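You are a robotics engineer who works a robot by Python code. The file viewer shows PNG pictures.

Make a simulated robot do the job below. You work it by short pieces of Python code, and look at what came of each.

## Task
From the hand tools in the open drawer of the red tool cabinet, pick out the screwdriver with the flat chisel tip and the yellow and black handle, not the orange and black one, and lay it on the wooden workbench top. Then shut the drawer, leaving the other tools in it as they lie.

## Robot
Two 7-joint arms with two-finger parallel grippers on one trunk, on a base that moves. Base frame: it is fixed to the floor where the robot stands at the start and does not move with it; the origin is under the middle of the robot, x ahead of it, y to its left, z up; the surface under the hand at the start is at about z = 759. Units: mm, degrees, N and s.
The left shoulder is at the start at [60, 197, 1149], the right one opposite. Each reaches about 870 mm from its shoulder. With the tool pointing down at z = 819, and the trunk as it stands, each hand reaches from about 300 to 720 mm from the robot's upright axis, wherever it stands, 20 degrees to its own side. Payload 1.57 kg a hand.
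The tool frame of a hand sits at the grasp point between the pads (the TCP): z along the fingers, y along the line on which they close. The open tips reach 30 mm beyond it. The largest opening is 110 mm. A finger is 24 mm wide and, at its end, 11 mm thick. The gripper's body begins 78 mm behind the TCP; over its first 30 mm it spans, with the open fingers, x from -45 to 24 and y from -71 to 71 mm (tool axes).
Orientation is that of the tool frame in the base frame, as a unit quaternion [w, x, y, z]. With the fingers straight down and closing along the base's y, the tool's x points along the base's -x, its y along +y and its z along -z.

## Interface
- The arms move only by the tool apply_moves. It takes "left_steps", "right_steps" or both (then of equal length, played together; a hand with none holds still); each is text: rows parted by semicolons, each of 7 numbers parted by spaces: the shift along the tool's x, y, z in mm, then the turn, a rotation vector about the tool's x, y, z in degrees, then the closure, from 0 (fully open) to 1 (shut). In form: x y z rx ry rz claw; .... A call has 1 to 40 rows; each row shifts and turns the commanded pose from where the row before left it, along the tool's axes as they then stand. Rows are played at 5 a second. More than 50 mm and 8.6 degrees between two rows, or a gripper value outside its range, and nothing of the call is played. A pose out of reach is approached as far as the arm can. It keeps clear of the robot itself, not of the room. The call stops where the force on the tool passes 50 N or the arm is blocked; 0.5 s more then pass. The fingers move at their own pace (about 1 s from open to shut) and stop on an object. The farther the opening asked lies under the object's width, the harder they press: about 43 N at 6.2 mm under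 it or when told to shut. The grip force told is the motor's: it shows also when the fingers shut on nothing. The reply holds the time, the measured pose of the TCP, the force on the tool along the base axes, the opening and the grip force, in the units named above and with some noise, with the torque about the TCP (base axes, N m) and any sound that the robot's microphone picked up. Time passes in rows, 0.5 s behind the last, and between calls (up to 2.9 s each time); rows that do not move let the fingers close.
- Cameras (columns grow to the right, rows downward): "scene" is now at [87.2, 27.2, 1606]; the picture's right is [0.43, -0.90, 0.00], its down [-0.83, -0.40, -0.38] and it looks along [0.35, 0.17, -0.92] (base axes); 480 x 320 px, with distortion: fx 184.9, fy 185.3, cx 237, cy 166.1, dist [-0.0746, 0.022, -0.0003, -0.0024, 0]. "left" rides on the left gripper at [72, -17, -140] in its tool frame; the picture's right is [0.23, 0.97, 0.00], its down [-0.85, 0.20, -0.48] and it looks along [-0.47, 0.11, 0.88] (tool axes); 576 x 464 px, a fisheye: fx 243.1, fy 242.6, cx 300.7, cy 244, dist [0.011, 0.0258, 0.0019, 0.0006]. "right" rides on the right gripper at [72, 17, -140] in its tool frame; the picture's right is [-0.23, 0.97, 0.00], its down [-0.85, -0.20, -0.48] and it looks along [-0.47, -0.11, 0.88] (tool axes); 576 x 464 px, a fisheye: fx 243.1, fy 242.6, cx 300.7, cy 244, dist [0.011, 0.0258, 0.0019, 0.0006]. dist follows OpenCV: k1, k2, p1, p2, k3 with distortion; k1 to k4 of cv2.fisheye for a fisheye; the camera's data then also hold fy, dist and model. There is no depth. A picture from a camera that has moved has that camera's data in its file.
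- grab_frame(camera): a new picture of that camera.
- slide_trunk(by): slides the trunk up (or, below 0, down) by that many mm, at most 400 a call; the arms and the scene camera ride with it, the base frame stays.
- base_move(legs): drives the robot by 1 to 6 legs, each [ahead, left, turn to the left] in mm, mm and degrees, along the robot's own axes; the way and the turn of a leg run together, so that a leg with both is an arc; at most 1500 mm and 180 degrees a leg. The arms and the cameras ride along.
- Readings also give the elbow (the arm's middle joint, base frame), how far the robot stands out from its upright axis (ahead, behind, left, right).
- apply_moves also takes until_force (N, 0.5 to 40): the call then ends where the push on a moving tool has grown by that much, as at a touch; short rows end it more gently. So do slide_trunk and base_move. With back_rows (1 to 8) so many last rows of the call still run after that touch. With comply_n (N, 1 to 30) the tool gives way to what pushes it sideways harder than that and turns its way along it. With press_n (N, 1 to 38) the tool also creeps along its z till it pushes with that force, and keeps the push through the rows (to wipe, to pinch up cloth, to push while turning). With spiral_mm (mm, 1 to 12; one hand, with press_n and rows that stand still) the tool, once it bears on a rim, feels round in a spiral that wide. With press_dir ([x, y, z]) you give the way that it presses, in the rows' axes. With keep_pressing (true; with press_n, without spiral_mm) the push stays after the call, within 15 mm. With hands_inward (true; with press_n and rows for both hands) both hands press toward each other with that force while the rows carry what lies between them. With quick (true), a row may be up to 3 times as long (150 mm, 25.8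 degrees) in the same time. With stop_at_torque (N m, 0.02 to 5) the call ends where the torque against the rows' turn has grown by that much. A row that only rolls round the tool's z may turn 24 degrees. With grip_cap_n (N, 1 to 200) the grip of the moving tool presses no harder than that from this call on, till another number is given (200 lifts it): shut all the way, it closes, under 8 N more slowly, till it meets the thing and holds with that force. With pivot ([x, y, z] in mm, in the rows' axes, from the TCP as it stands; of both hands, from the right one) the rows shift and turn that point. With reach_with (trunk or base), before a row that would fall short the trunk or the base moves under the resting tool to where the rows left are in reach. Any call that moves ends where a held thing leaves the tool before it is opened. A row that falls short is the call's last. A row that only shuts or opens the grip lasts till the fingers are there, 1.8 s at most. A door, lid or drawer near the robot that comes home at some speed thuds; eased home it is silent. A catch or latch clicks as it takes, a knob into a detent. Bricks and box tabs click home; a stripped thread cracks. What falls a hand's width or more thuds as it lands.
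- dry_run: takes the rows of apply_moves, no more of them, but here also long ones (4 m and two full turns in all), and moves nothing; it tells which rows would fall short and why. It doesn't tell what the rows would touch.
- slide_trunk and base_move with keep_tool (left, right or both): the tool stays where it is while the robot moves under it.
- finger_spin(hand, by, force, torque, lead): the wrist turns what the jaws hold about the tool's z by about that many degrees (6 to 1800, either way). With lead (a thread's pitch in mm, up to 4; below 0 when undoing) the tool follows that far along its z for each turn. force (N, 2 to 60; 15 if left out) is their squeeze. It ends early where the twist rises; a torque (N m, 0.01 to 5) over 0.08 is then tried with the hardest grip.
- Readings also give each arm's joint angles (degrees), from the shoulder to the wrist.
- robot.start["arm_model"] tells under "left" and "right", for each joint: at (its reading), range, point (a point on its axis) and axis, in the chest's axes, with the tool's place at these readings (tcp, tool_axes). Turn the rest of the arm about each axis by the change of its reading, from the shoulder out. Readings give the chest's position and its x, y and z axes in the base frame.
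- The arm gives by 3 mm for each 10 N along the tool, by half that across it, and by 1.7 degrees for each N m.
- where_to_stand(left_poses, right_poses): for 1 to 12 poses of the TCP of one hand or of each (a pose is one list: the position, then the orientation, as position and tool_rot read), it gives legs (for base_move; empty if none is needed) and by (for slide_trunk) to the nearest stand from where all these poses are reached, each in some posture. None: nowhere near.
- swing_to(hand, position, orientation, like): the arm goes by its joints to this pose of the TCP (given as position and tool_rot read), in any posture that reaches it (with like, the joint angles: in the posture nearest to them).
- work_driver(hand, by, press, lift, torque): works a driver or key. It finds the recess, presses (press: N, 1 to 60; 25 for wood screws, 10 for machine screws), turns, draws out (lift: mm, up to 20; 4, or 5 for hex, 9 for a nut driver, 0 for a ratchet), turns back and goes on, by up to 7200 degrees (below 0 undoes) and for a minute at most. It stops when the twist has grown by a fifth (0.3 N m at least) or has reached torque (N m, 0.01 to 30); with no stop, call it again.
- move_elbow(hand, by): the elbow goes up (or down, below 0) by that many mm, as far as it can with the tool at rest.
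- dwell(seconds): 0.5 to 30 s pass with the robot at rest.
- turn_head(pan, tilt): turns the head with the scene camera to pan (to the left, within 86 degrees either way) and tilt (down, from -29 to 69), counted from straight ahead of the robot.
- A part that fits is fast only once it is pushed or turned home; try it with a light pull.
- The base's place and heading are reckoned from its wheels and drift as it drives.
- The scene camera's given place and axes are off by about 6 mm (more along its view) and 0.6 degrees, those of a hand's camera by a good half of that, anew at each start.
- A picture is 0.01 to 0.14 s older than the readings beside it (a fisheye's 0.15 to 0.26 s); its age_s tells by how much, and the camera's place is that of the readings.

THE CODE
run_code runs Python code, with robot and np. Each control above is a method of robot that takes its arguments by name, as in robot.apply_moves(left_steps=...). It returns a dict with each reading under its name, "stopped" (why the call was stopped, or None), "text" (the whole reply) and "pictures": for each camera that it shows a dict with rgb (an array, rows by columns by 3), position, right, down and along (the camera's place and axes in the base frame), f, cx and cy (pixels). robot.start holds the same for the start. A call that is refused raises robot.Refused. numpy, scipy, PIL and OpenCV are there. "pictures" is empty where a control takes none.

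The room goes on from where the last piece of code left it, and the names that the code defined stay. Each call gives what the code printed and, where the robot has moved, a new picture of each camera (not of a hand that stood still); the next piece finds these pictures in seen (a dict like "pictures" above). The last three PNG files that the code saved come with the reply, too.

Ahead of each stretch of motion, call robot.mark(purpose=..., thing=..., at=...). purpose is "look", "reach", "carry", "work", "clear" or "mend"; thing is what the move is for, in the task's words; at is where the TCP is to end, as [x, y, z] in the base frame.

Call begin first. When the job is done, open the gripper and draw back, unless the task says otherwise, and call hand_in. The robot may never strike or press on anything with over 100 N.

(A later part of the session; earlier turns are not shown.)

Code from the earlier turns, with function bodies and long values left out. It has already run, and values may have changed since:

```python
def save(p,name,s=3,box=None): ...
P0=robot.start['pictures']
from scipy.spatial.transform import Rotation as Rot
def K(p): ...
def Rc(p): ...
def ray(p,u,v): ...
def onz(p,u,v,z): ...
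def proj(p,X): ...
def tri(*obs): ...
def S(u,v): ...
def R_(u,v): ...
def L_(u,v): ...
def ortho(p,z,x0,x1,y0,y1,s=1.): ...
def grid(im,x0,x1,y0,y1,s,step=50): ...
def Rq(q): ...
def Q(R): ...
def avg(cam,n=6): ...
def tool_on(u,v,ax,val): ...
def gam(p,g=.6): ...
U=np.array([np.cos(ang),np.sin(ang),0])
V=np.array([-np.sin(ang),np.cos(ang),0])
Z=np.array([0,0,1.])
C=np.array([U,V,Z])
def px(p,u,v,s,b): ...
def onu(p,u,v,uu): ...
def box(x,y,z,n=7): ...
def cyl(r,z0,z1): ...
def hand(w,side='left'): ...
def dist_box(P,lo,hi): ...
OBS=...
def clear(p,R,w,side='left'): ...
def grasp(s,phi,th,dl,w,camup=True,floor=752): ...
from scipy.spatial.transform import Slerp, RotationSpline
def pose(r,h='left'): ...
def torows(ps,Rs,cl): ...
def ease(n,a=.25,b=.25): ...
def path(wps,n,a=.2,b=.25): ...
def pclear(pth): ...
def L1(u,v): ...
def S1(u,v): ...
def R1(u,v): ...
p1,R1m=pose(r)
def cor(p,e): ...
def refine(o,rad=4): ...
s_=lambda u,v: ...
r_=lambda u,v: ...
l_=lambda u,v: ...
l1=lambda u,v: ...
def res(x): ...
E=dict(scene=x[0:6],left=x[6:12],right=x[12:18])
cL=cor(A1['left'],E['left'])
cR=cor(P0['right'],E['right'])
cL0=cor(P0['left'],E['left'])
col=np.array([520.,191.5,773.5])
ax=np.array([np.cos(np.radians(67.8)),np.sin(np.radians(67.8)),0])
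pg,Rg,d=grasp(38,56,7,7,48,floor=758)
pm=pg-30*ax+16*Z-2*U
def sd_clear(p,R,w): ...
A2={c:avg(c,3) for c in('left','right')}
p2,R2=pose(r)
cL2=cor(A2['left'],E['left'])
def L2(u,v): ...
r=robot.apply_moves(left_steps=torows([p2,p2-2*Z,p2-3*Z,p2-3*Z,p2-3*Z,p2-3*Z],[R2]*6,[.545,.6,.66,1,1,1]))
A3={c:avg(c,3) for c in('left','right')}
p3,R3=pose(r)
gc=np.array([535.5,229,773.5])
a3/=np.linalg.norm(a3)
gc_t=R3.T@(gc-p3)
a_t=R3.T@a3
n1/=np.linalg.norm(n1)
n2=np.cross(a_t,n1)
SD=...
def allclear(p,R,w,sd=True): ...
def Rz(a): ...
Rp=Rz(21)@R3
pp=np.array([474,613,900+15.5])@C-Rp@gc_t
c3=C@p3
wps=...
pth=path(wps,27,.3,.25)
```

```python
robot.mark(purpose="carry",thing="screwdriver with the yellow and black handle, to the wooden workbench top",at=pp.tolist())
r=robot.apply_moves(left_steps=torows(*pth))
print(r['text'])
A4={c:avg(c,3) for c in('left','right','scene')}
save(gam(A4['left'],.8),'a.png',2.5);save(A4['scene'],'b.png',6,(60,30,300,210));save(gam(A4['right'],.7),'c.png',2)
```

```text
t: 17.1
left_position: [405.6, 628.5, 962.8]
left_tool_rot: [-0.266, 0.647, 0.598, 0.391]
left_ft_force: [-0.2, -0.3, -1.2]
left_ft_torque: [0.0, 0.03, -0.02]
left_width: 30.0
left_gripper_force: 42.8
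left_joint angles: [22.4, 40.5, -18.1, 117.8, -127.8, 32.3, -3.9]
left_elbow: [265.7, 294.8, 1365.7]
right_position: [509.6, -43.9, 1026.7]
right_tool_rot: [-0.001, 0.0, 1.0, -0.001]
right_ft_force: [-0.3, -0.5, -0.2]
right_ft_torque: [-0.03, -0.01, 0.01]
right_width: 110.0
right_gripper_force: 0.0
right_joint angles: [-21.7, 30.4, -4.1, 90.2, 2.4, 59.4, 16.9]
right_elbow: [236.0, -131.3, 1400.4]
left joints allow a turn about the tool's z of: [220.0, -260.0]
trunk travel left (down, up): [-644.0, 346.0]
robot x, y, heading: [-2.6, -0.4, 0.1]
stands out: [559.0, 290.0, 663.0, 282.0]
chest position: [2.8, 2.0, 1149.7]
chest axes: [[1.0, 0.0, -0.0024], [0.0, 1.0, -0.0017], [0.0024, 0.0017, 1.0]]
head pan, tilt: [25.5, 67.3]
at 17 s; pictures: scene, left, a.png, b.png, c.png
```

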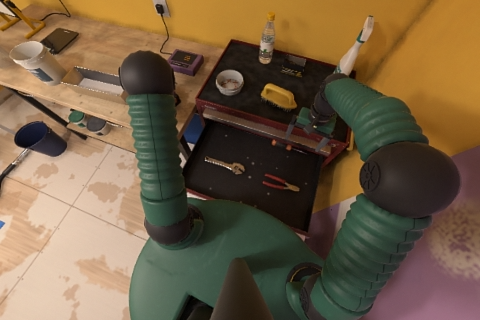

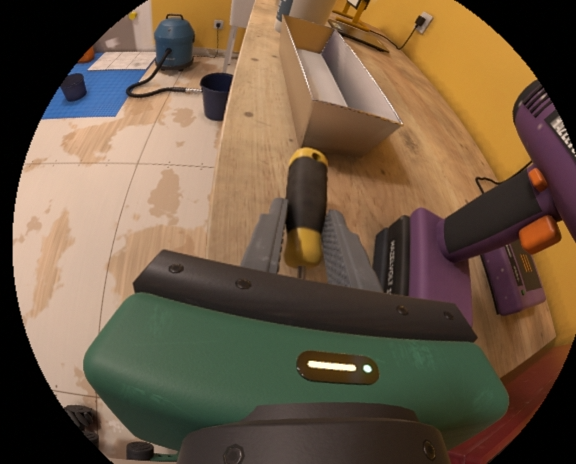

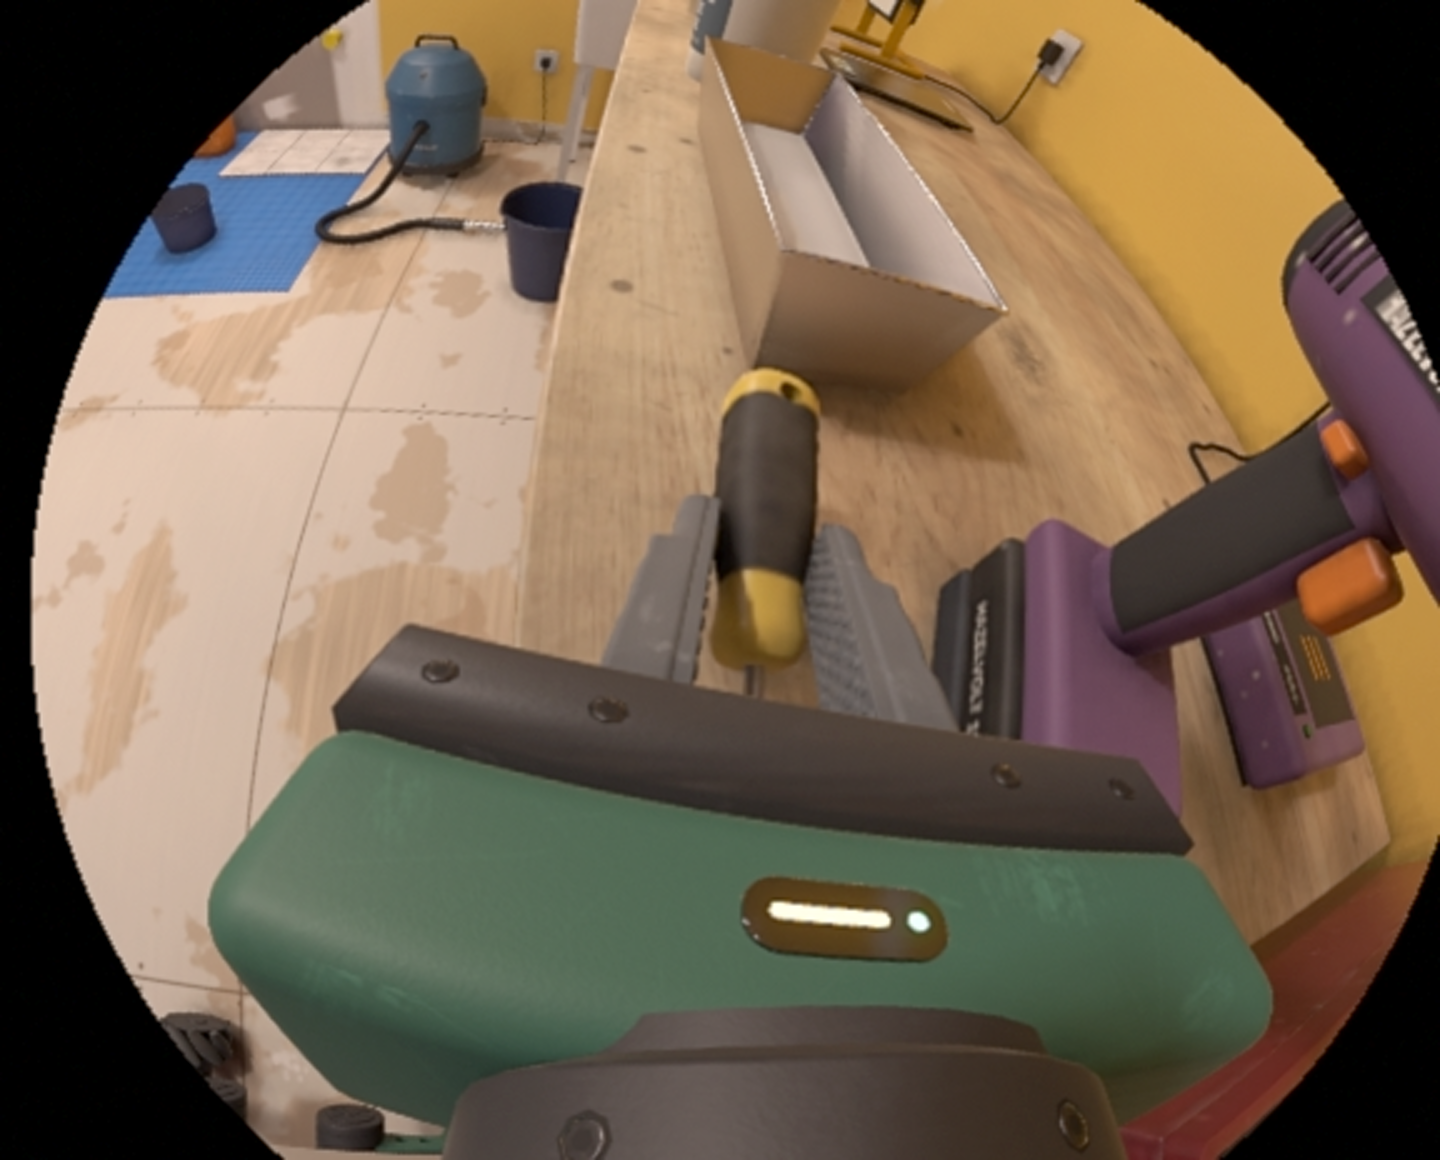

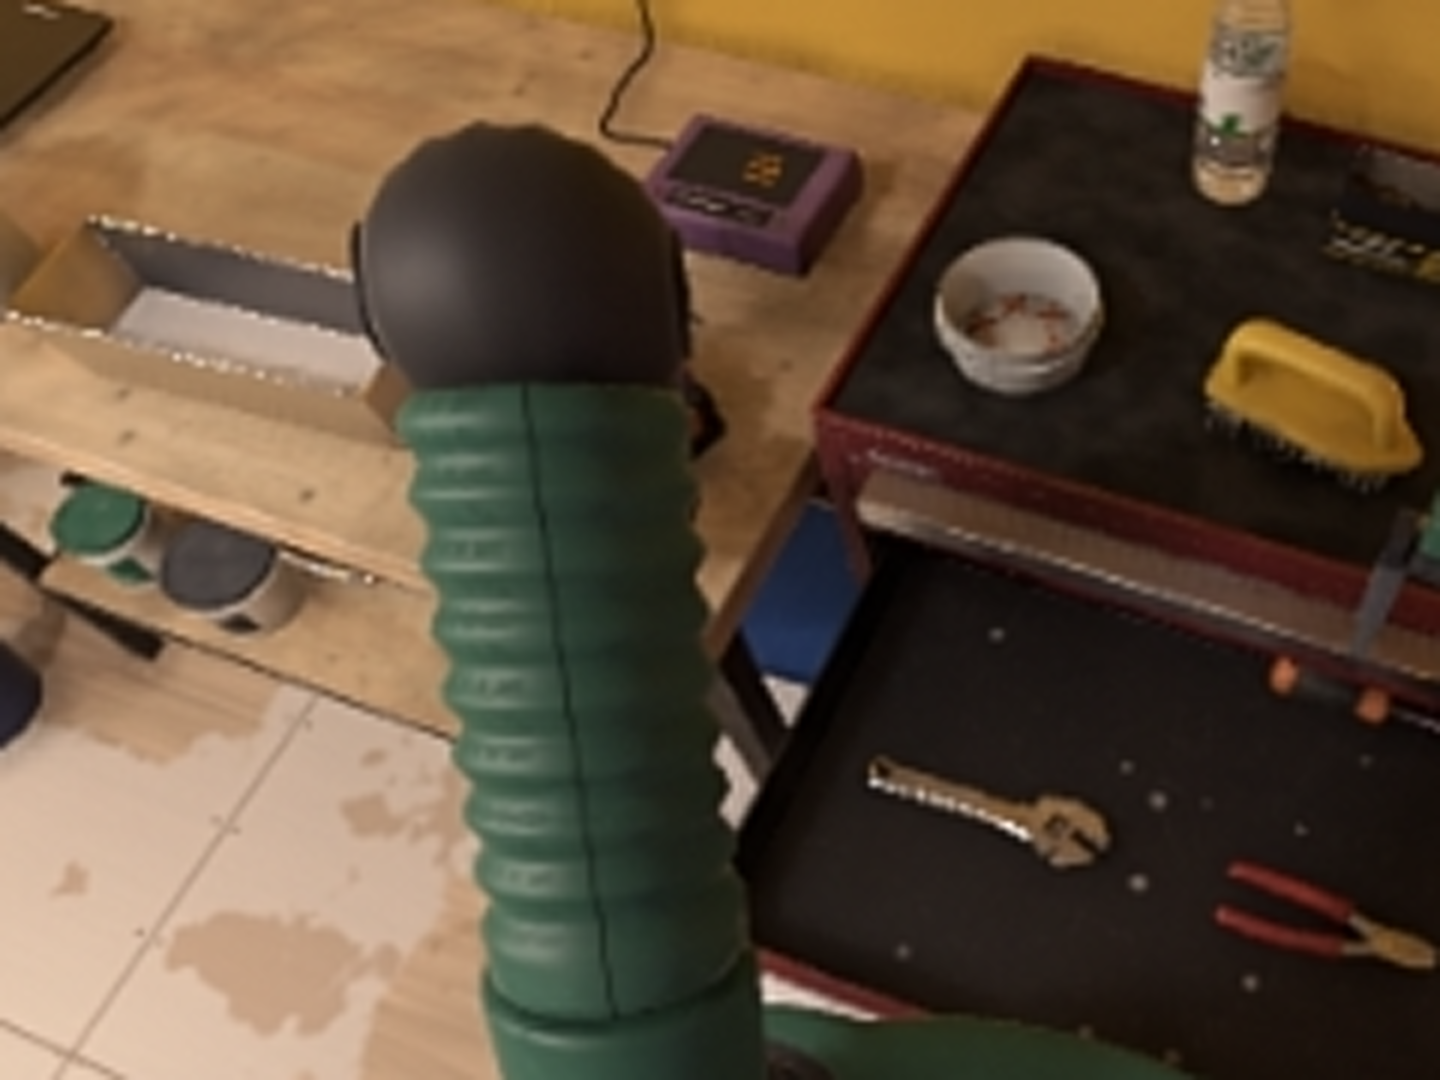

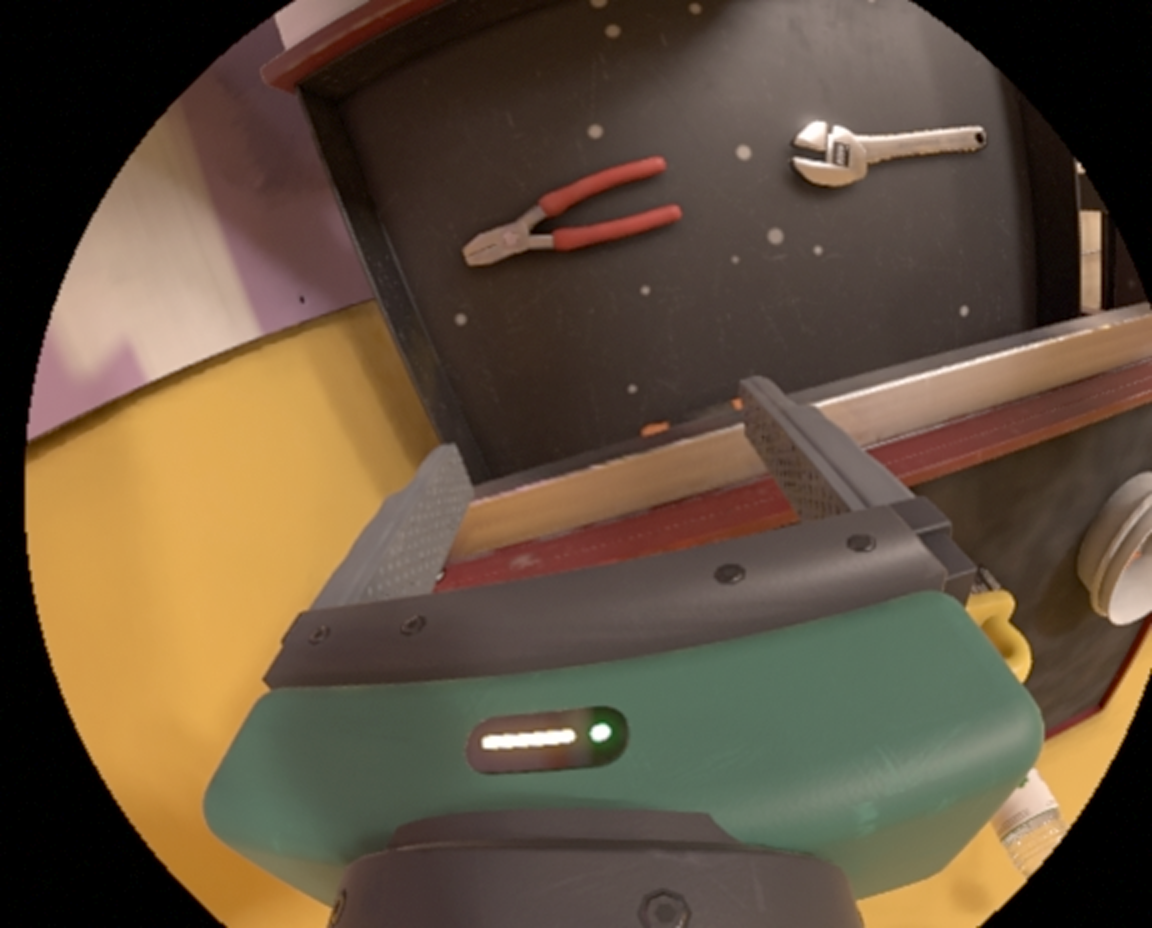

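```python
p4,R4=pose(r);cL4=cor(A4['left'],E['left'])
def L4(u,v): return px(cL4,u,v,2.5,(0,0))
k1=tri(L4(621,286),px(A4['scene'],307,495,6,(60,30)));k2=tri(L4(637,149),px(A4['scene'],126,436,6,(60,30)));print(k1,k2)
zb=k1[0][2]
print('edge',C@onz(*L4(523,600),zb),C@onz(*L4(560,300),zb),'tray',C@onz(*L4(905,390),zb),'battery',C@onz(*L4(940,590),zb))
assert 880<zb<912
pe=np.array([469,589,zb+31-8])@C
robot.mark(purpose="carry",thing="screwdriver with the yellow and black handle, onto the wooden workbench top",at=(pe+8*Z).tolist())
r=robot.apply_moves(left_steps=torows(*path([(p4,R4,1),(pe,Rp,1)],14,0,.8)),until_force=2.5)
print(r['text'])
A5={c:avg(c,3) for c in('left',)}
save(gam(A5['left'],.8),'a.png',4,(170,110,450,330))
```

```text
(array([350.7, 848.5, 886.6]), array([0.4, 0.4])) (array([ 332.9, 1039.5,  889.2]), array([1.3, 1.3]))
edge [400.8 616.1 886.6] [400.1 791.5 886.6] tray [597.1 762.4 886.6] battery [581.6 630.4 886.6]
t: 19.1
left_position: [409.2, 632.1, 931.7]
left_tool_rot: [-0.266, 0.647, 0.598, 0.391]
left_ft_force: [-0.1, -0.1, -0.6]
left_ft_torque: [-0.02, -0.01, -0.04]
left_width: 29.2
left_gripper_force: 42.8
left_joint angles: [24.2, 45.8, -16.2, 115.5, -130.6, 34.5, 0.2]
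left_elbow: [279.8, 304.3, 1338.6]
right_position: [509.6, -43.9, 1026.6]
right_tool_rot: [-0.001, 0.0, 1.0, -0.001]
right_ft_force: [-0.2, -0.5, 0.1]
right_ft_torque: [0.0, -0.03, -0.03]
right_width: 110.0
right_gripper_force: 0.1
right_joint angles: [-21.7, 30.5, -4.1, 90.2, 2.4, 59.4, 17.0]
right_elbow: [236.0, -131.3, 1400.4]
left joints allow a turn about the tool's z of: [220.0, -250.0]
trunk travel left (down, up): [-644.0, 346.0]
robot x, y, heading: [-2.6, -0.4, 0.1]
stands out: [559.0, 290.0, 667.0, 283.0]
chest position: [2.7, 1.7, 1149.7]
chest axes: [[1.0, 0.0, -0.0023], [0.0, 1.0, -0.0014], [0.0023, 0.0014, 1.0]]
head pan, tilt: [25.5, 67.3]
stopped in row 7 (left hand): the force on the tool changed by as much as was asked; the commanded pose now lies on the row's line, as far along as the tool got
at 19 s; pictures: scene, left, a.png
```

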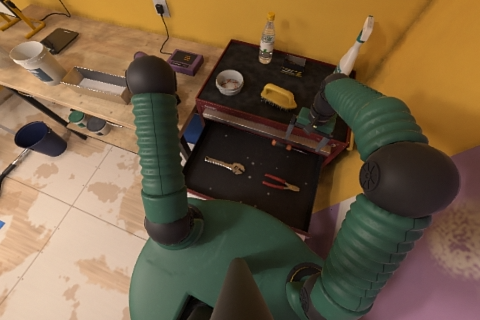

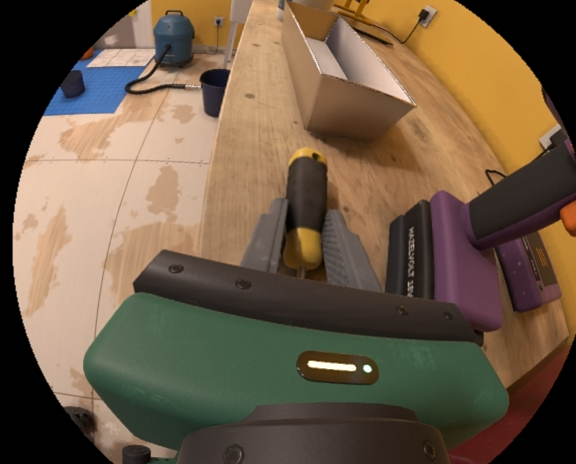

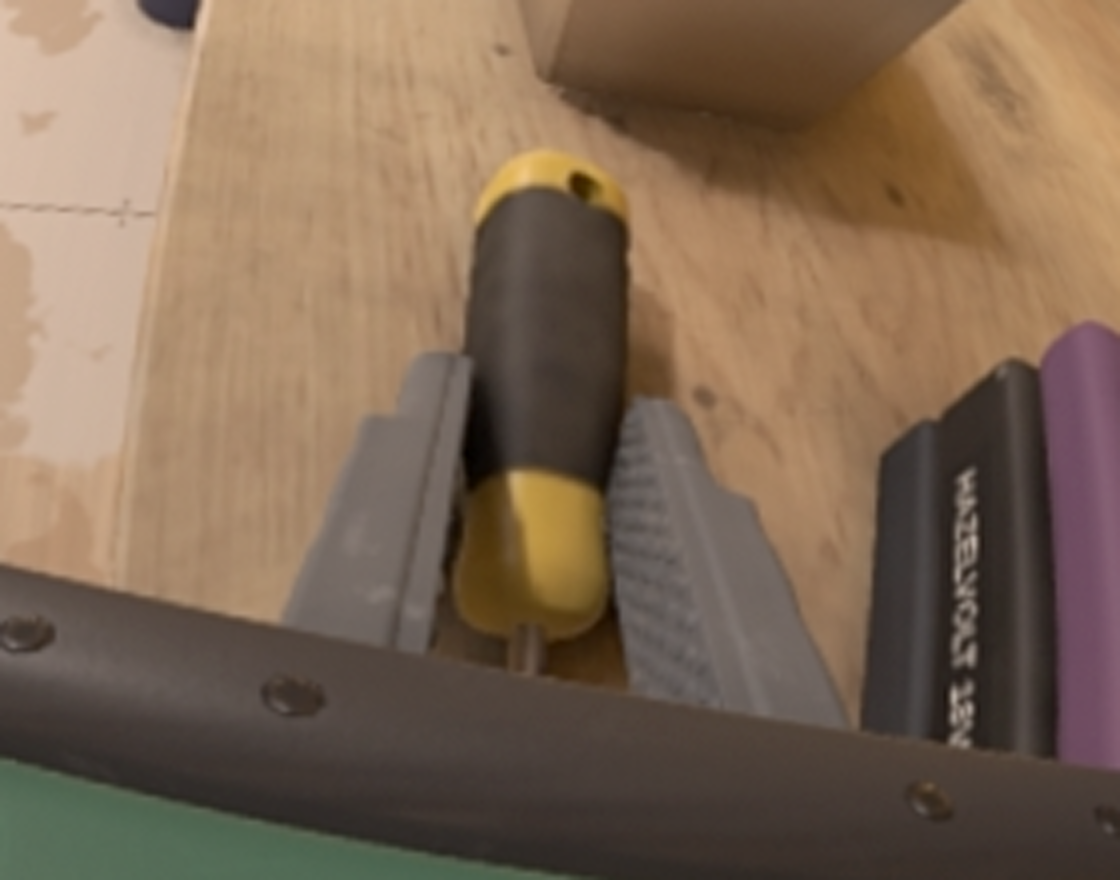

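```python
p5,R5=pose(r);cL5=cor(A5['left'],E['left'])
print('bench z check',tri(L4(728,351),px(cL5,502,49,4,(170,110))),tri(L4(958,430),px(cL5,896,196,4,(170,110))),tri(L4(621,286),(cL5,249.5,96)))
cS=cor(P0['scene'],E['scene'])
f=lambda X:(C@X[0],X[1])
print('front right',f(tri((cS,)+S(930,703)[1:],(cR,)+R_(328,92)[1:])))
for z in(815,822,830,838):
    print(z,'pull front edge',[C@onz(cL0,*L_(*a)[1:],z) for a in((964,146),(600,91),(220,127))],'pull back',C@onz(cL0,*L_(957,197)[1:],z),'panel',C@onz(cL0,*L_(994,210)[1:],z),C@onz(cL0,*L_(990,232)[1:],z))
    print('   S',C@onz(cS,*S(514,586)[1:],z),C@onz(cS,*S(520,563)[1:],z),'R',C@onz(cR,*R_(342,18)[1:],z),C@onz(cR,*R_(357,60)[1:],z))
OBS['front']=((205,-275,740),(230,378,836));OBS['dpull']=((172,-235,795),(210,362,825))
def ori(az,tilt,roll=0):
    h=np.cos(np.radians(az))*U+np.sin(np.radians(az))*V;t=np.radians(tilt)
    z=np.sin(t)*h-np.cos(t)*Z;x=np.cos(t)*h+np.sin(t)*Z
    return np.array([x,np.cross(z,x),z]).T@Rz(roll)
def tipat(u,v,z,R): return np.array([u,v,z])@C-30*R[:,2]
def longrows(w):
    return '; '.join(' '.join('%.2f'%x for x in(*(a[1].T@(b[0]-a[0])),*np.degrees(Rot.from_matrix(a[1].T@b[1]).as_rotvec()),b[2])) for a,b in zip(w,w[1:]))
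for v,az,tl_,ro in((300,-55,42,-40),(300,-65,45,-50),(320,-45,40,-35),(280,-70,50,-50)):
    Rs=ori(az,tl_,ro);Re=ori(-20,42,-15)
    w=[(p5,R5,.5),(p5+45*Z-8*U,R5,.5),(np.array([300,510,975])@C,ori(25,45,-10),.8),(tipat(140,v+30,870,Rs),Rs,1),(tipat(140,v,812,Rs),Rs,1),(tipat(545,v,812,Re),Re,1)]
    print(v,az,tl_,ro,robot.dry_run(left_steps=longrows(w))['text'],allclear(*w[-2][:2],0,False),allclear(*w[-1][:2],0,False),w[-2][0]-243*Rs[:,2])
```

```text
bench z check (array([406.8, 779.2, 911.4]), array([0., 0.])) (array([534.1, 773.1, 906. ]), array([0.1, 0.1])) (array([352.2, 823.6, 904.4]), array([0.5, 0.5]))
front right (array([ 214.4, -244. ,  840.4]), array([1., 1.]))
815 pull front edge [array([173.7, 360.3, 815. ]), array([170.5, 144.9, 815. ]), array([ 165. , -144.9,  815. ])] pull back [206.8 361.  815. ] panel [208.6 385.3 815. ] [223.  385.2 815. ]
   S [172.5 356.1 815. ] [206.8 363.8 815. ] R [ 156.8 -233.2  815. ] [ 189.8 -233.2  815. ]
822 pull front edge [array([176.1, 358.3, 822. ]), array([172.9, 146.9, 822. ]), array([ 167.5, -137.5,  822. ])] pull back [208.5 359.  822. ] panel [210.3 382.9 822. ] [224.4 382.8 822. ]
   S [171.8 353.2 822. ] [205.7 360.7 822. ] R [ 162.3 -230.   822. ] [ 194.7 -229.9  822. ]
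830 pull front edge [array([178.7, 356. , 830. ]), array([175.6, 149.2, 830. ]), array([ 170.3, -129. ,  830. ])] pull back [210.4 356.8 830. ] panel [212.2 380.1 830. ] [226. 380. 830.]
   S [171.  349.7 830. ] [204.6 357.3 830. ] R [ 168.7 -226.3  830. ] [ 200.4 -226.2  830. ]
838 pull front edge [array([181.4, 353.8, 838. ]), array([178.4, 151.5, 838. ]), array([ 173.2, -120.5,  838. ])] pull back [212.4 354.5 838. ] panel [214.1 377.3 838. ] [227.6 377.2 838. ]
   S [170.2 346.3 838. ] [203.4 353.8 838. ] R [ 175.1 -222.6  838. ] [ 206.  -222.5  838. ]
300 -55 42 -40 left hand would fall short: row 2, 3, 4, 5 (row 2: joint 1, 4, 5 at its end (1 is at the shoulder); short by 41.0 mm and 11.0 degrees; another posture of the arm reaches the last pose; with reach_with the robot looks for a place from which the rows are in reach) {'front': 50, 'dpull': 17} {'pull': 42, 'face': 27, 'lwall': 18, 'bench': 28, 'drill': 46} [  -8.8  450.9 1014.9]
300 -65 45 -50 left hand would fall short: row 2, 3, 4, 5 (row 2: joint 1, 4, 5 at its end (1 is at the shoulder); short by 41.0 mm and 11.0 degrees; another posture of the arm reaches the last pose; with reach_with the robot looks for a place from which the rows are in reach) {'front': 50, 'dpull': 17} {'pull': 42, 'face': 27, 'lwall': 18, 'bench': 28, 'drill': 46} [  11.8  478.4 1005. ]
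320 -45 40 -35 left hand would fall short: row 2, 3, 4, 5 (row 2: joint 1, 4, 5 at its end (1 is at the shoulder); short by 41.0 mm and 11.0 degrees; another posture of the arm reaches the last pose; with reach_with the robot looks for a place from which the rows are in reach) {'lwall': 68, 'front': 51, 'dpull': 18} {'pull': 42, 'face': 27, 'lwall': 0, 'bench': 8, 'drill': 28} [ -27.5  443.5 1021.1]
280 -70 50 -50 left hand would fall short: row 2, 3, 4, 5 (row 2: joint 1, 4, 5 at its end (1 is at the shoulder); short by 41.0 mm and 11.0 degrees; another posture of the arm reaches the last pose; with reach_with the robot looks for a place from which the rows are in reach) {'front': 49, 'dpull': 16} {'pull': 42, 'face': 27, 'lwall': 18, 'bench': 48, 'drill': 65} [ 21.6 480.9 987.5]
at 19 s; pictures: scene
```

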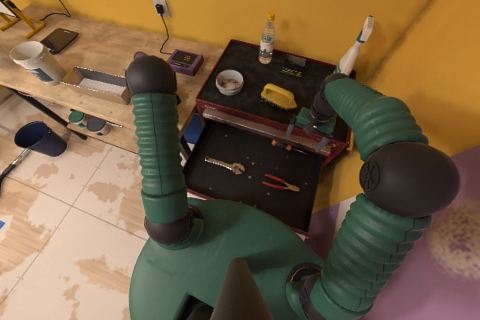

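```python
sh=np.array([61,198,1150.])
def arc(pa,Ra,pb,Rb,n,Rm=None,bulge=0):
    wa=pa-243*Ra[:,2]-sh;wb=pb-243*Rb[:,2]-sh
    pol=lambda w:np.array([np.hypot(w[0],w[1]),np.arctan2(w[1],w[0])])
    RR=RotationSpline([0,.5,1],Rot.from_matrix([Ra,Rm,Rb])) if Rm is not None else Slerp([0,1],Rot.from_matrix([Ra,Rb]));out=[]
    for t in np.linspace(0,1,n+1)[1:]:
        q=pol(wa)*(1-t)+pol(wb)*t;q[0]+=bulge*np.sin(np.pi*t);R=RR(t).as_matrix();p=sh+np.array([q[0]*np.cos(q[1]),q[0]*np.sin(q[1]),0])+243*R[:,2]
        p[2]=pa[2]+(pb[2]-pa[2])*t**2.5
        out.append((p,R,.5+.5*np.clip((t-.2)/.6,0,1)))
    return out
for v,az,tl_,ro in((310,-68,46,-55),(310,-75,45,-75),(310,-75,45,-110)):
    Rs=ori(az,tl_,ro);Re=ori(-30,42,ro+(-30-az)*.75)
    pu=p5+48*Z-8*U
    w=[(p5,R5,.5),(pu,R5,.5)]+arc(pu,R5,tipat(130,v+15,855,Rs),Rs,10,ori(10,34,ro/2))+[(tipat(135,v,810,Rs),Rs,1)]
    w+=list(zip(*path([w[-1],(tipat(545,v-20,810,Re),Re,1)],10)))[1:]
    print(v,az,tl_,ro,robot.dry_run(left_steps=longrows(w))['text'])
    with np.printoptions(precision=2): print((C@Rs).T,np.degrees(Rot.from_matrix(R5.T@Rs).magnitude()))
    for p,R,c in w: print('  ',C@p,int(np.linalg.norm(p-243*R[:,2]-sh)),allclear(p,R,110*(1-c),False))
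```

```text
310 -68 46 -55 every row is in reach
[[ 0.91 -0.06  0.41]
 [-0.32 -0.74  0.59]
 [ 0.27 -0.67 -0.69]] 113.34743858834243
   [468.9 589.2 931.7] 393 {'bench': -1, 'drill': 16}
   [460.9 589.2 979.7] 379 {'bench': 46, 'drill': 24}
   [456.9 592.3 979.4] 371 {'bench': 44, 'drill': 25}
   [444.6 586.7 977.8] 365 {'bench': 41, 'drill': 36}
   [425.  573.2 974.6] 359 {'bench': 36, 'drill': 60}
   [399.1 552.7 969.2] 353 {'bench': 30}
   [367.7 525.9 961.3] 347 {'bench': 33}
   [331.2 493.7 950.7] 341 {'bench': 45}
   [288.6 457.5 937.1] 335 {}
   [239.4 419.2 920.2] 331 {'front': 62}
   [183.5 381.  899.9] 330 {'lwall': 45, 'front': 36, 'dpull': 43}
   [121.9 345.  875.8] 333 {'front': 63, 'dpull': 39}
   [126.9 330.  830.8] 336 {'front': 55, 'dpull': 22}
   [139.8 329.  830.9] 333 {'lwall': 63, 'front': 42, 'dpull': 9}
   [178.3 326.2 831. ] 324 {'lwall': 26, 'front': 3, 'dpull': -14}
   [229.7 322.3 831.2] 316 {'lwall': 1, 'front': -10, 'dpull': 8}
   [281.  318.5 831.4] 314 {'lwall': 1, 'front': 18, 'dpull': 37}
   [332.4 314.6 831.6] 318 {'lwall': 4, 'front': 40, 'bench': 61, 'dpull': 63}
   [383.8 310.8 831.8] 328 {'lwall': 8, 'bench': 24}
   [435.1 307.  832. ] 344 {'lwall': 13, 'bench': 11}
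   [486.5 303.1 832.1] 365 {'face': 67, 'lwall': 18, 'bench': 17, 'drill': 42}
   [517.3 300.8 832.3] 380 {'pull': 47, 'face': 37, 'lwall': 16, 'bench': 22, 'drill': 31}
   [527.6 300.  832.3] 386 {'pull': 37, 'face': 28, 'lwall': 16, 'bench': 24, 'drill': 28}
310 -75 45 -75 every row is in reach
[[ 0.98  0.07  0.18]
 [-0.07 -0.73  0.68]
 [ 0.18 -0.68 -0.71]] 110.096277161449
   [468.9 589.2 931.7] 393 {'bench': -1, 'drill': 16}
   [460.9 589.2 979.7] 379 {'bench': 46, 'drill': 24}
   [457.1 590.2 979.4] 372 {'bench': 43, 'drill': 26}
   [446.8 583.6 977.8] 366 {'bench': 39, 'drill': 34}
   [430.6 569.7 974.6] 360 {'bench': 34, 'drill': 54}
   [408.5 548.9 969.2] 354 {'bench': 28}
   [380.1 521.5 961.4] 349 {'bench': 27}
   [344.4 488.4 950.8] 343 {'bench': 37}
   [300.4 451.7 937.3] 337 {'bench': 66}
   [248.1 414.  920.5] 333 {'lwall': 68, 'front': 60}
   [188.8 377.9 900.2] 332 {'lwall': 41, 'front': 35, 'dpull': 43}
   [124.5 345.5 876.2] 336 {'front': 63, 'dpull': 38}
   [129.5 330.5 831.2] 338 {'front': 57, 'dpull': 24}
   [142.3 329.5 831.2] 335 {'lwall': 64, 'front': 44, 'dpull': 11}
   [180.5 326.6 831.4] 328 {'lwall': 27, 'front': 4, 'dpull': -14}
   [231.6 322.7 831.5] 322 {'lwall': 0, 'front': -9, 'dpull': 7}
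   [282.6 318.8 831.6] 321 {'lwall': 3, 'front': 18, 'dpull': 38}
   [333.7 314.9 831.8] 325 {'lwall': 6, 'front': 35, 'bench': 47, 'dpull': 61}
   [384.7 311.  831.9] 334 {'lwall': 11, 'bench': 27}
   [435.7 307.1 832. ] 348 {'lwall': 15, 'bench': 6}
   [486.8 303.2 832.2] 367 {'pull': 68, 'face': 67, 'lwall': 13, 'bench': 15, 'drill': 35}
   [517.4 300.8 832.3] 381 {'pull': 44, 'face': 36, 'lwall': 9, 'bench': 20, 'drill': 16}
   [527.6 300.  832.3] 386 {'pull': 36, 'face': 26, 'lwall': 8, 'bench': 22, 'drill': 13}
310 -75 45 -110 every row is in reach
[[ 0.85  0.48 -0.24]
 [ 0.5  -0.55  0.66]
 [ 0.18 -0.68 -0.71]] 98.71487489442165
   [468.9 589.2 931.7] 393 {'bench': -1, 'drill': 16}
   [460.9 589.2 979.7] 379 {'bench': 46, 'drill': 24}
   [454.  589.6 979.4] 372 {'bench': 42, 'drill': 29}
   [443.5 582.7 977.8] 366 {'bench': 36, 'drill': 38}
   [428.6 568.8 974.6] 360 {'bench': 31, 'drill': 56}
   [408.  548.3 969.2] 354 {'bench': 26}
   [380.1 521.5 961.4] 349 {'bench': 26}
   [343.2 489.2 950.8] 343 {'bench': 37}
   [297.4 453.3 937.3] 337 {'bench': 66}
   [244.1 416.1 920.5] 333 {'lwall': 68, 'front': 59}
   [185.4 379.7 900.2] 331 {'lwall': 43, 'front': 33, 'dpull': 45}
   [124.5 345.5 876.2] 336 {'front': 63, 'dpull': 41}
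   [129.5 330.5 831.2] 338 {'front': 54, 'dpull': 21}
   [142.3 329.5 831.2] 335 {'lwall': 62, 'front': 41, 'dpull': 8}
   [180.5 326.6 831.4] 328 {'lwall': 30, 'front': 1, 'dpull': -14}
   [231.6 322.7 831.5] 322 {'lwall': -1, 'front': -12, 'dpull': 3}
   [282.6 318.8 831.6] 321 {'lwall': 2, 'front': 18, 'dpull': 31}
   [333.7 314.9 831.8] 325 {'lwall': 5, 'front': 20, 'bench': 44, 'dpull': 41}
   [384.7 311.  831.9] 334 {'lwall': 7, 'front': 58, 'bench': 15}
   [435.7 307.1 832. ] 348 {'lwall': 11, 'bench': 9}
   [486.8 303.2 832.2] 367 {'pull': 57, 'face': 64, 'lwall': 15, 'bench': 12, 'drill': 49}
   [517.4 300.8 832.3] 381 {'pull': 29, 'face': 34, 'lwall': 15, 'bench': 14, 'drill': 24}
   [527.6 300.  832.3] 386 {'pull': 21, 'face': 24, 'lwall': 15, 'bench': 15, 'drill': 16}
at 19 s; pictures: scene
```

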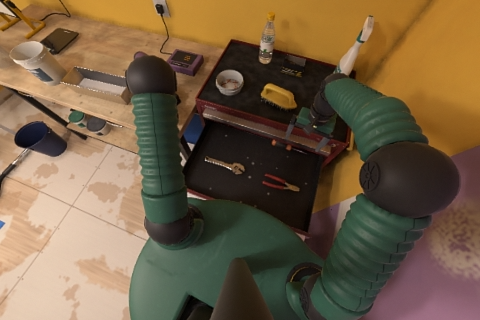

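```python
def clr2(p,R):
    H=np.vstack(list(hand(0).values()));W=(H@R.T+p)@C.T
    return {k:int(dist_box(W,*OBS[k]).min()) for k in('bench','drill','pull','face')}
def pushR(u,az0=-66,ro0=-52):
    t=np.clip((u-190)/(470-190),0,1)
    return ori(az0*(1-t)-8*t,43,ro0*(1-t)-6*t)
for v in (280,260):
    Rs=pushR(0)
    w=[(p5,R5,.5),(pu,R5,.5)]+arc(pu,R5,tipat(130,v+20,855,Rs),Rs,10,ori(10,32,-26),10)+[(tipat(135,v,810,Rs),Rs,1)]
    w2=[(tipat(u,v,810,pushR(u)),pushR(u),1) for u in np.linspace(160,545,12)]
    print(v,robot.dry_run(left_steps=longrows(w+w2))['text'])
    for p,R,c in w: print('  ',C@p,int(np.linalg.norm(p-243*R[:,2]-sh)),allclear(p,R,110*(1-c),False))
    for p,R,c in w2: print('  ',C@p,int(np.linalg.norm(p-243*R[:,2]-sh)),clr2(p,R))
```

```text
280 every row is in reach
   [468.9 589.2 931.7] 393 {'bench': -1, 'drill': 16}
   [460.9 589.2 979.7] 379 {'bench': 46, 'drill': 24}
   [455.2 591.9 979.4] 371 {'bench': 44, 'drill': 27}
   [440.6 585.1 977.9] 363 {'bench': 41, 'drill': 41}
   [418.  569.9 974.6] 356 {'bench': 37, 'drill': 67}
   [388.7 547.4 969.3] 348 {'bench': 33}
   [354.4 518.5 961.5] 339 {'bench': 38}
   [316.2 484.2 951. ] 328 {'bench': 56}
   [274.1 445.4 937.6] 317 {}
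   [227.5 403.6 920.9] 307 {'lwall': 64, 'front': 55}
   [176.6 360.6 900.7] 299 {'lwall': 46, 'front': 39, 'dpull': 42}
   [121.7 318.7 876.9] 295 {'front': 63, 'dpull': 40}
   [126.7 298.7 831.9] 295 {'front': 55, 'dpull': 22}
   [151.7 298.7 831.9] 294 {'bench': 184, 'drill': 315, 'pull': 333, 'face': 364}
   [186.3 298.5 831.9] 295 {'bench': 153, 'drill': 283, 'pull': 300, 'face': 331}
   [219.1 297.3 831.9] 287 {'bench': 137, 'drill': 263, 'pull': 281, 'face': 311}
   [252.  295.8 831.9] 279 {'bench': 123, 'drill': 243, 'pull': 261, 'face': 291}
   [285.1 294.  831.9] 271 {'bench': 111, 'drill': 223, 'pull': 241, 'face': 267}
   [318.4 292.  831.9] 264 {'bench': 95, 'drill': 202, 'pull': 214, 'face': 233}
   [352.1 289.8 831.9] 259 {'bench': 76, 'drill': 181, 'pull': 183, 'face': 199}
   [386.  287.5 831.9] 259 {'bench': 64, 'drill': 161, 'pull': 152, 'face': 164}
   [420.2 285.  831.9] 264 {'bench': 64, 'drill': 143, 'pull': 123, 'face': 130}
   [454.7 282.8 831.9] 277 {'bench': 70, 'drill': 126, 'pull': 97, 'face': 96}
   [489.7 282.8 831.9] 305 {'bench': 68, 'drill': 103, 'pull': 72, 'face': 61}
   [524.7 282.8 831.9] 334 {'bench': 68, 'drill': 82, 'pull': 46, 'face': 28}
260 every row is in reach
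   [468.9 589.2 931.7] 393 {'bench': -1, 'drill': 16}
   [460.9 589.2 979.7] 379 {'bench': 46, 'drill': 24}
   [453.5 590.8 979.4] 369 {'bench': 44, 'drill': 29}
   [437.5 582.7 977.9] 359 {'bench': 41, 'drill': 44}
   [413.7 565.7 974.6] 350 {'bench': 37}
   [383.7 541.1 969.3] 340 {'bench': 35}
   [349.  510.  961.5] 329 {'bench': 41}
   [311.  473.4 951. ] 316 {'bench': 60}
   [269.4 432.2 937.6] 303 {}
   [223.9 388.  920.9] 291 {'lwall': 57, 'front': 51, 'dpull': 68}
   [174.5 342.8 900.7] 281 {'lwall': 47, 'front': 40, 'dpull': 42}
   [121.7 298.7 876.9] 277 {'front': 63, 'dpull': 40}
   [126.7 278.7 831.9] 277 {'front': 55, 'dpull': 22}
   [151.7 278.7 831.9] 277 {'bench': 187, 'drill': 317, 'pull': 331, 'face': 364}
   [186.3 278.5 831.9] 278 {'bench': 157, 'drill': 285, 'pull': 299, 'face': 331}
   [219.1 277.3 831.9] 271 {'bench': 142, 'drill': 265, 'pull': 279, 'face': 311}
   [252.  275.8 831.9] 263 {'bench': 129, 'drill': 246, 'pull': 260, 'face': 291}
   [285.1 274.  831.9] 255 {'bench': 119, 'drill': 226, 'pull': 240, 'face': 267}
   [318.4 272.  831.9] 249 {'bench': 106, 'drill': 207, 'pull': 214, 'face': 233}
   [352.1 269.8 831.9] 246 {'bench': 91, 'drill': 188, 'pull': 183, 'face': 199}
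   [386.  267.5 831.9] 247 {'bench': 83, 'drill': 170, 'pull': 152, 'face': 164}
   [420.2 265.  831.9] 255 {'bench': 83, 'drill': 154, 'pull': 123, 'face': 130}
   [454.7 262.8 831.9] 270 {'bench': 90, 'drill': 140, 'pull': 97, 'face': 96}
   [489.7 262.8 831.9] 298 {'bench': 88, 'drill': 118, 'pull': 72, 'face': 61}
   [524.7 262.8 831.9] 327 {'bench': 88, 'drill': 100, 'pull': 46, 'face': 28}
at 19 s; pictures: scene
```

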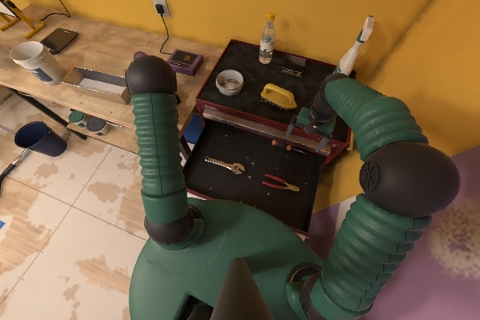

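```python
robot.mark(purpose="clear",thing="screwdriver with the yellow and black handle",at=pu.tolist())
r=robot.apply_moves(left_steps=torows([p5,p5,p5,p5+1*Z,p5+4*Z],[R5]*5,[1,1-31/110,1-38/110,1-48/110,1-55/110]))
print(r['text'])
A6={c:avg(c,2) for c in('left',)}
save(gam(A6['left'],.8),'a.png',4,(170,110,450,330))
```

```text
t: 20.6
left_position: [408.0, 631.5, 934.8]
left_tool_rot: [-0.266, 0.648, 0.599, 0.389]
left_ft_force: [1.2, 0.2, -0.5]
left_ft_torque: [-0.02, -0.01, 0.02]
left_width: 55.1
left_gripper_force: 0.2
left_joint angles: [23.9, 45.1, -16.6, 115.8, -130.0, 33.8, -0.6]
left_elbow: [281.9, 306.7, 1342.7]
right_position: [509.6, -44.0, 1026.7]
right_tool_rot: [-0.001, 0.0, 1.0, -0.001]
right_ft_force: [0.1, -0.7, -0.5]
right_ft_torque: [-0.03, -0.01, 0.0]
right_width: 110.0
right_gripper_force: 0.1
right_joint angles: [-21.7, 30.4, -4.1, 90.2, 2.4, 59.4, 16.9]
right_elbow: [236.0, -131.3, 1400.4]
left joints allow a turn about the tool's z of: [220.0, -250.0]
trunk travel left (down, up): [-644.0, 346.0]
robot x, y, heading: [-2.6, -0.4, 0.1]
stands out: [559.0, 290.0, 668.0, 283.0]
chest position: [2.8, 1.9, 1149.7]
chest axes: [[1.0, 0.0, -0.0023], [0.0, 1.0, -0.0016], [0.0023, 0.0016, 1.0]]
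head pan, tilt: [25.5, 67.3]
at 21 s; pictures: scene, left, a.png
```

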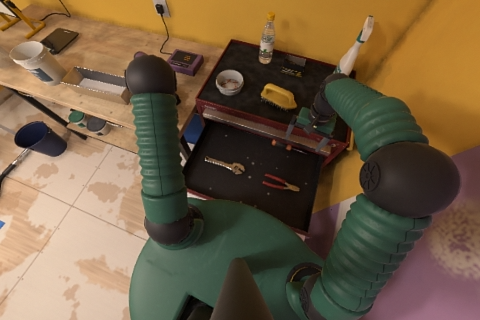

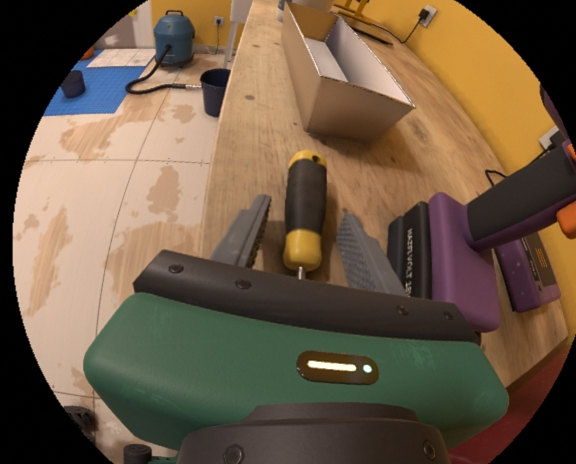

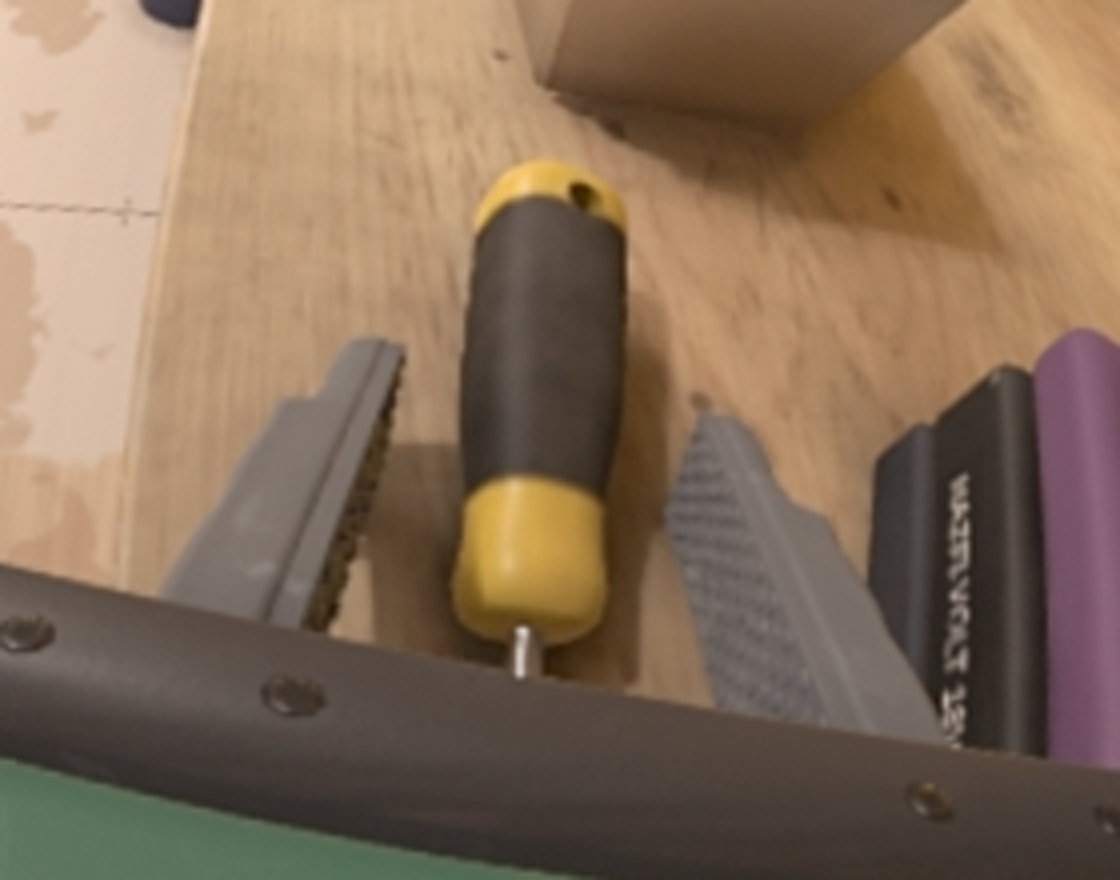

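```python
p6,R6=pose(r);vp=285;Rs=pushR(0)
pu=p5+58*Z-6*U
w=[(p6,R6,.5),(pu,R5,.5)]+arc(pu,R5,tipat(132,vp+20,860,Rs),Rs,10,ori(10,32,-26),10)+[(tipat(134,vp,810,Rs),Rs,1)]
pth=path(w,25,.15,.2)
SDW=SD@R5.T+p5
from scipy.spatial import cKDTree
sdl=np.array([p5+R5@(gc_t+s*a_t) for s in np.linspace(-42,60,40)]);kd=cKDTree(sdl)
cs=[(round(kd.query(hand(110*(1-c))['f']@R.T+p)[0].min()-17),allclear(p,R,110*(1-c),False)) for p,R,c in zip(*pth)];print(cs)
dr=robot.dry_run(left_steps=torows(*pth))['text'];print(dr)
assert dr.startswith('every row') and min(c[0] for c in cs)>=4
robot.mark(purpose="reach",thing="the open drawer of the red tool cabinet",at=w[-1][0].tolist())
r=robot.apply_moves(left_steps=torows(*pth))
print(r['text'])
A7={c:avg(c,3) for c in('left','scene')}
save(gam(A7['left'],.8),'a.png',2.5);save(A7['scene'],'b.png',6,(60,50,300,230))
```

```text
[(9, {'bench': 1, 'drill': 17}), (10, {'bench': 8, 'drill': 18}), (15, {'bench': 28, 'drill': 19}), (33, {'bench': 52, 'drill': 21}), (37, {'bench': 55, 'drill': 23}), (36, {'bench': 54, 'drill': 24}), (33, {'bench': 53, 'drill': 31}), (30, {'bench': 50, 'drill': 42}), (30, {'bench': 48, 'drill': 58}), (40, {'bench': 44}), (52, {'bench': 42}), (72, {'bench': 43}), (96, {'bench': 47}), (121, {'bench': 56}), (151, {}), (184, {}), (219, {}), (256, {'front': 61}), (290, {'lwall': 53, 'front': 46, 'dpull': 60}), (324, {'lwall': 51, 'front': 44, 'dpull': 47}), (362, {'lwall': 66, 'front': 53, 'dpull': 45}), (381, {'front': 63, 'dpull': 43}), (385, {'front': 58, 'dpull': 31}), (388, {'front': 57, 'dpull': 24}), (389, {'front': 56, 'dpull': 23}), (390, {'front': 56, 'dpull': 23})]
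every row is in reach
t: 25.9
left_position: [95.9, 314.2, 831.1]
left_tool_rot: [0.307, 0.927, -0.069, 0.204]
left_ft_force: [1.0, 0.0, -0.3]
left_ft_torque: [0.0, -0.03, -0.02]
left_width: 0.1
left_gripper_force: 33.1
left_joint angles: [91.2, 50.6, -8.7, 135.8, -148.0, -40.8, -141.0]
left_elbow: [48.9, 459.9, 1317.7]
right_position: [509.5, -44.0, 1026.7]
right_tool_rot: [-0.001, 0.0, 1.0, -0.001]
right_ft_force: [-0.2, 0.6, -0.4]
right_ft_torque: [-0.03, 0.03, -0.02]
right_width: 110.0
right_gripper_force: 0.0
right_joint angles: [-21.6, 30.7, -4.1, 90.0, 2.4, 59.4, 16.8]
right_elbow: [236.1, -130.6, 1397.8]
left joints allow a turn about the tool's z of: [40.0, -350.0]
trunk travel left (down, up): [-644.0, 346.0]
robot x, y, heading: [-2.6, -0.4, 0.1]
stands out: [559.0, 291.0, 539.0, 282.0]
chest position: [0.3, 2.5, 1148.8]
chest axes: [[1.0, 0.0, -0.0012], [0.0, 1.0, -0.0019], [0.0012, 0.0019, 1.0]]
head pan, tilt: [25.5, 67.3]
at 26 s; pictures: scene, left, a.png, b.png
```

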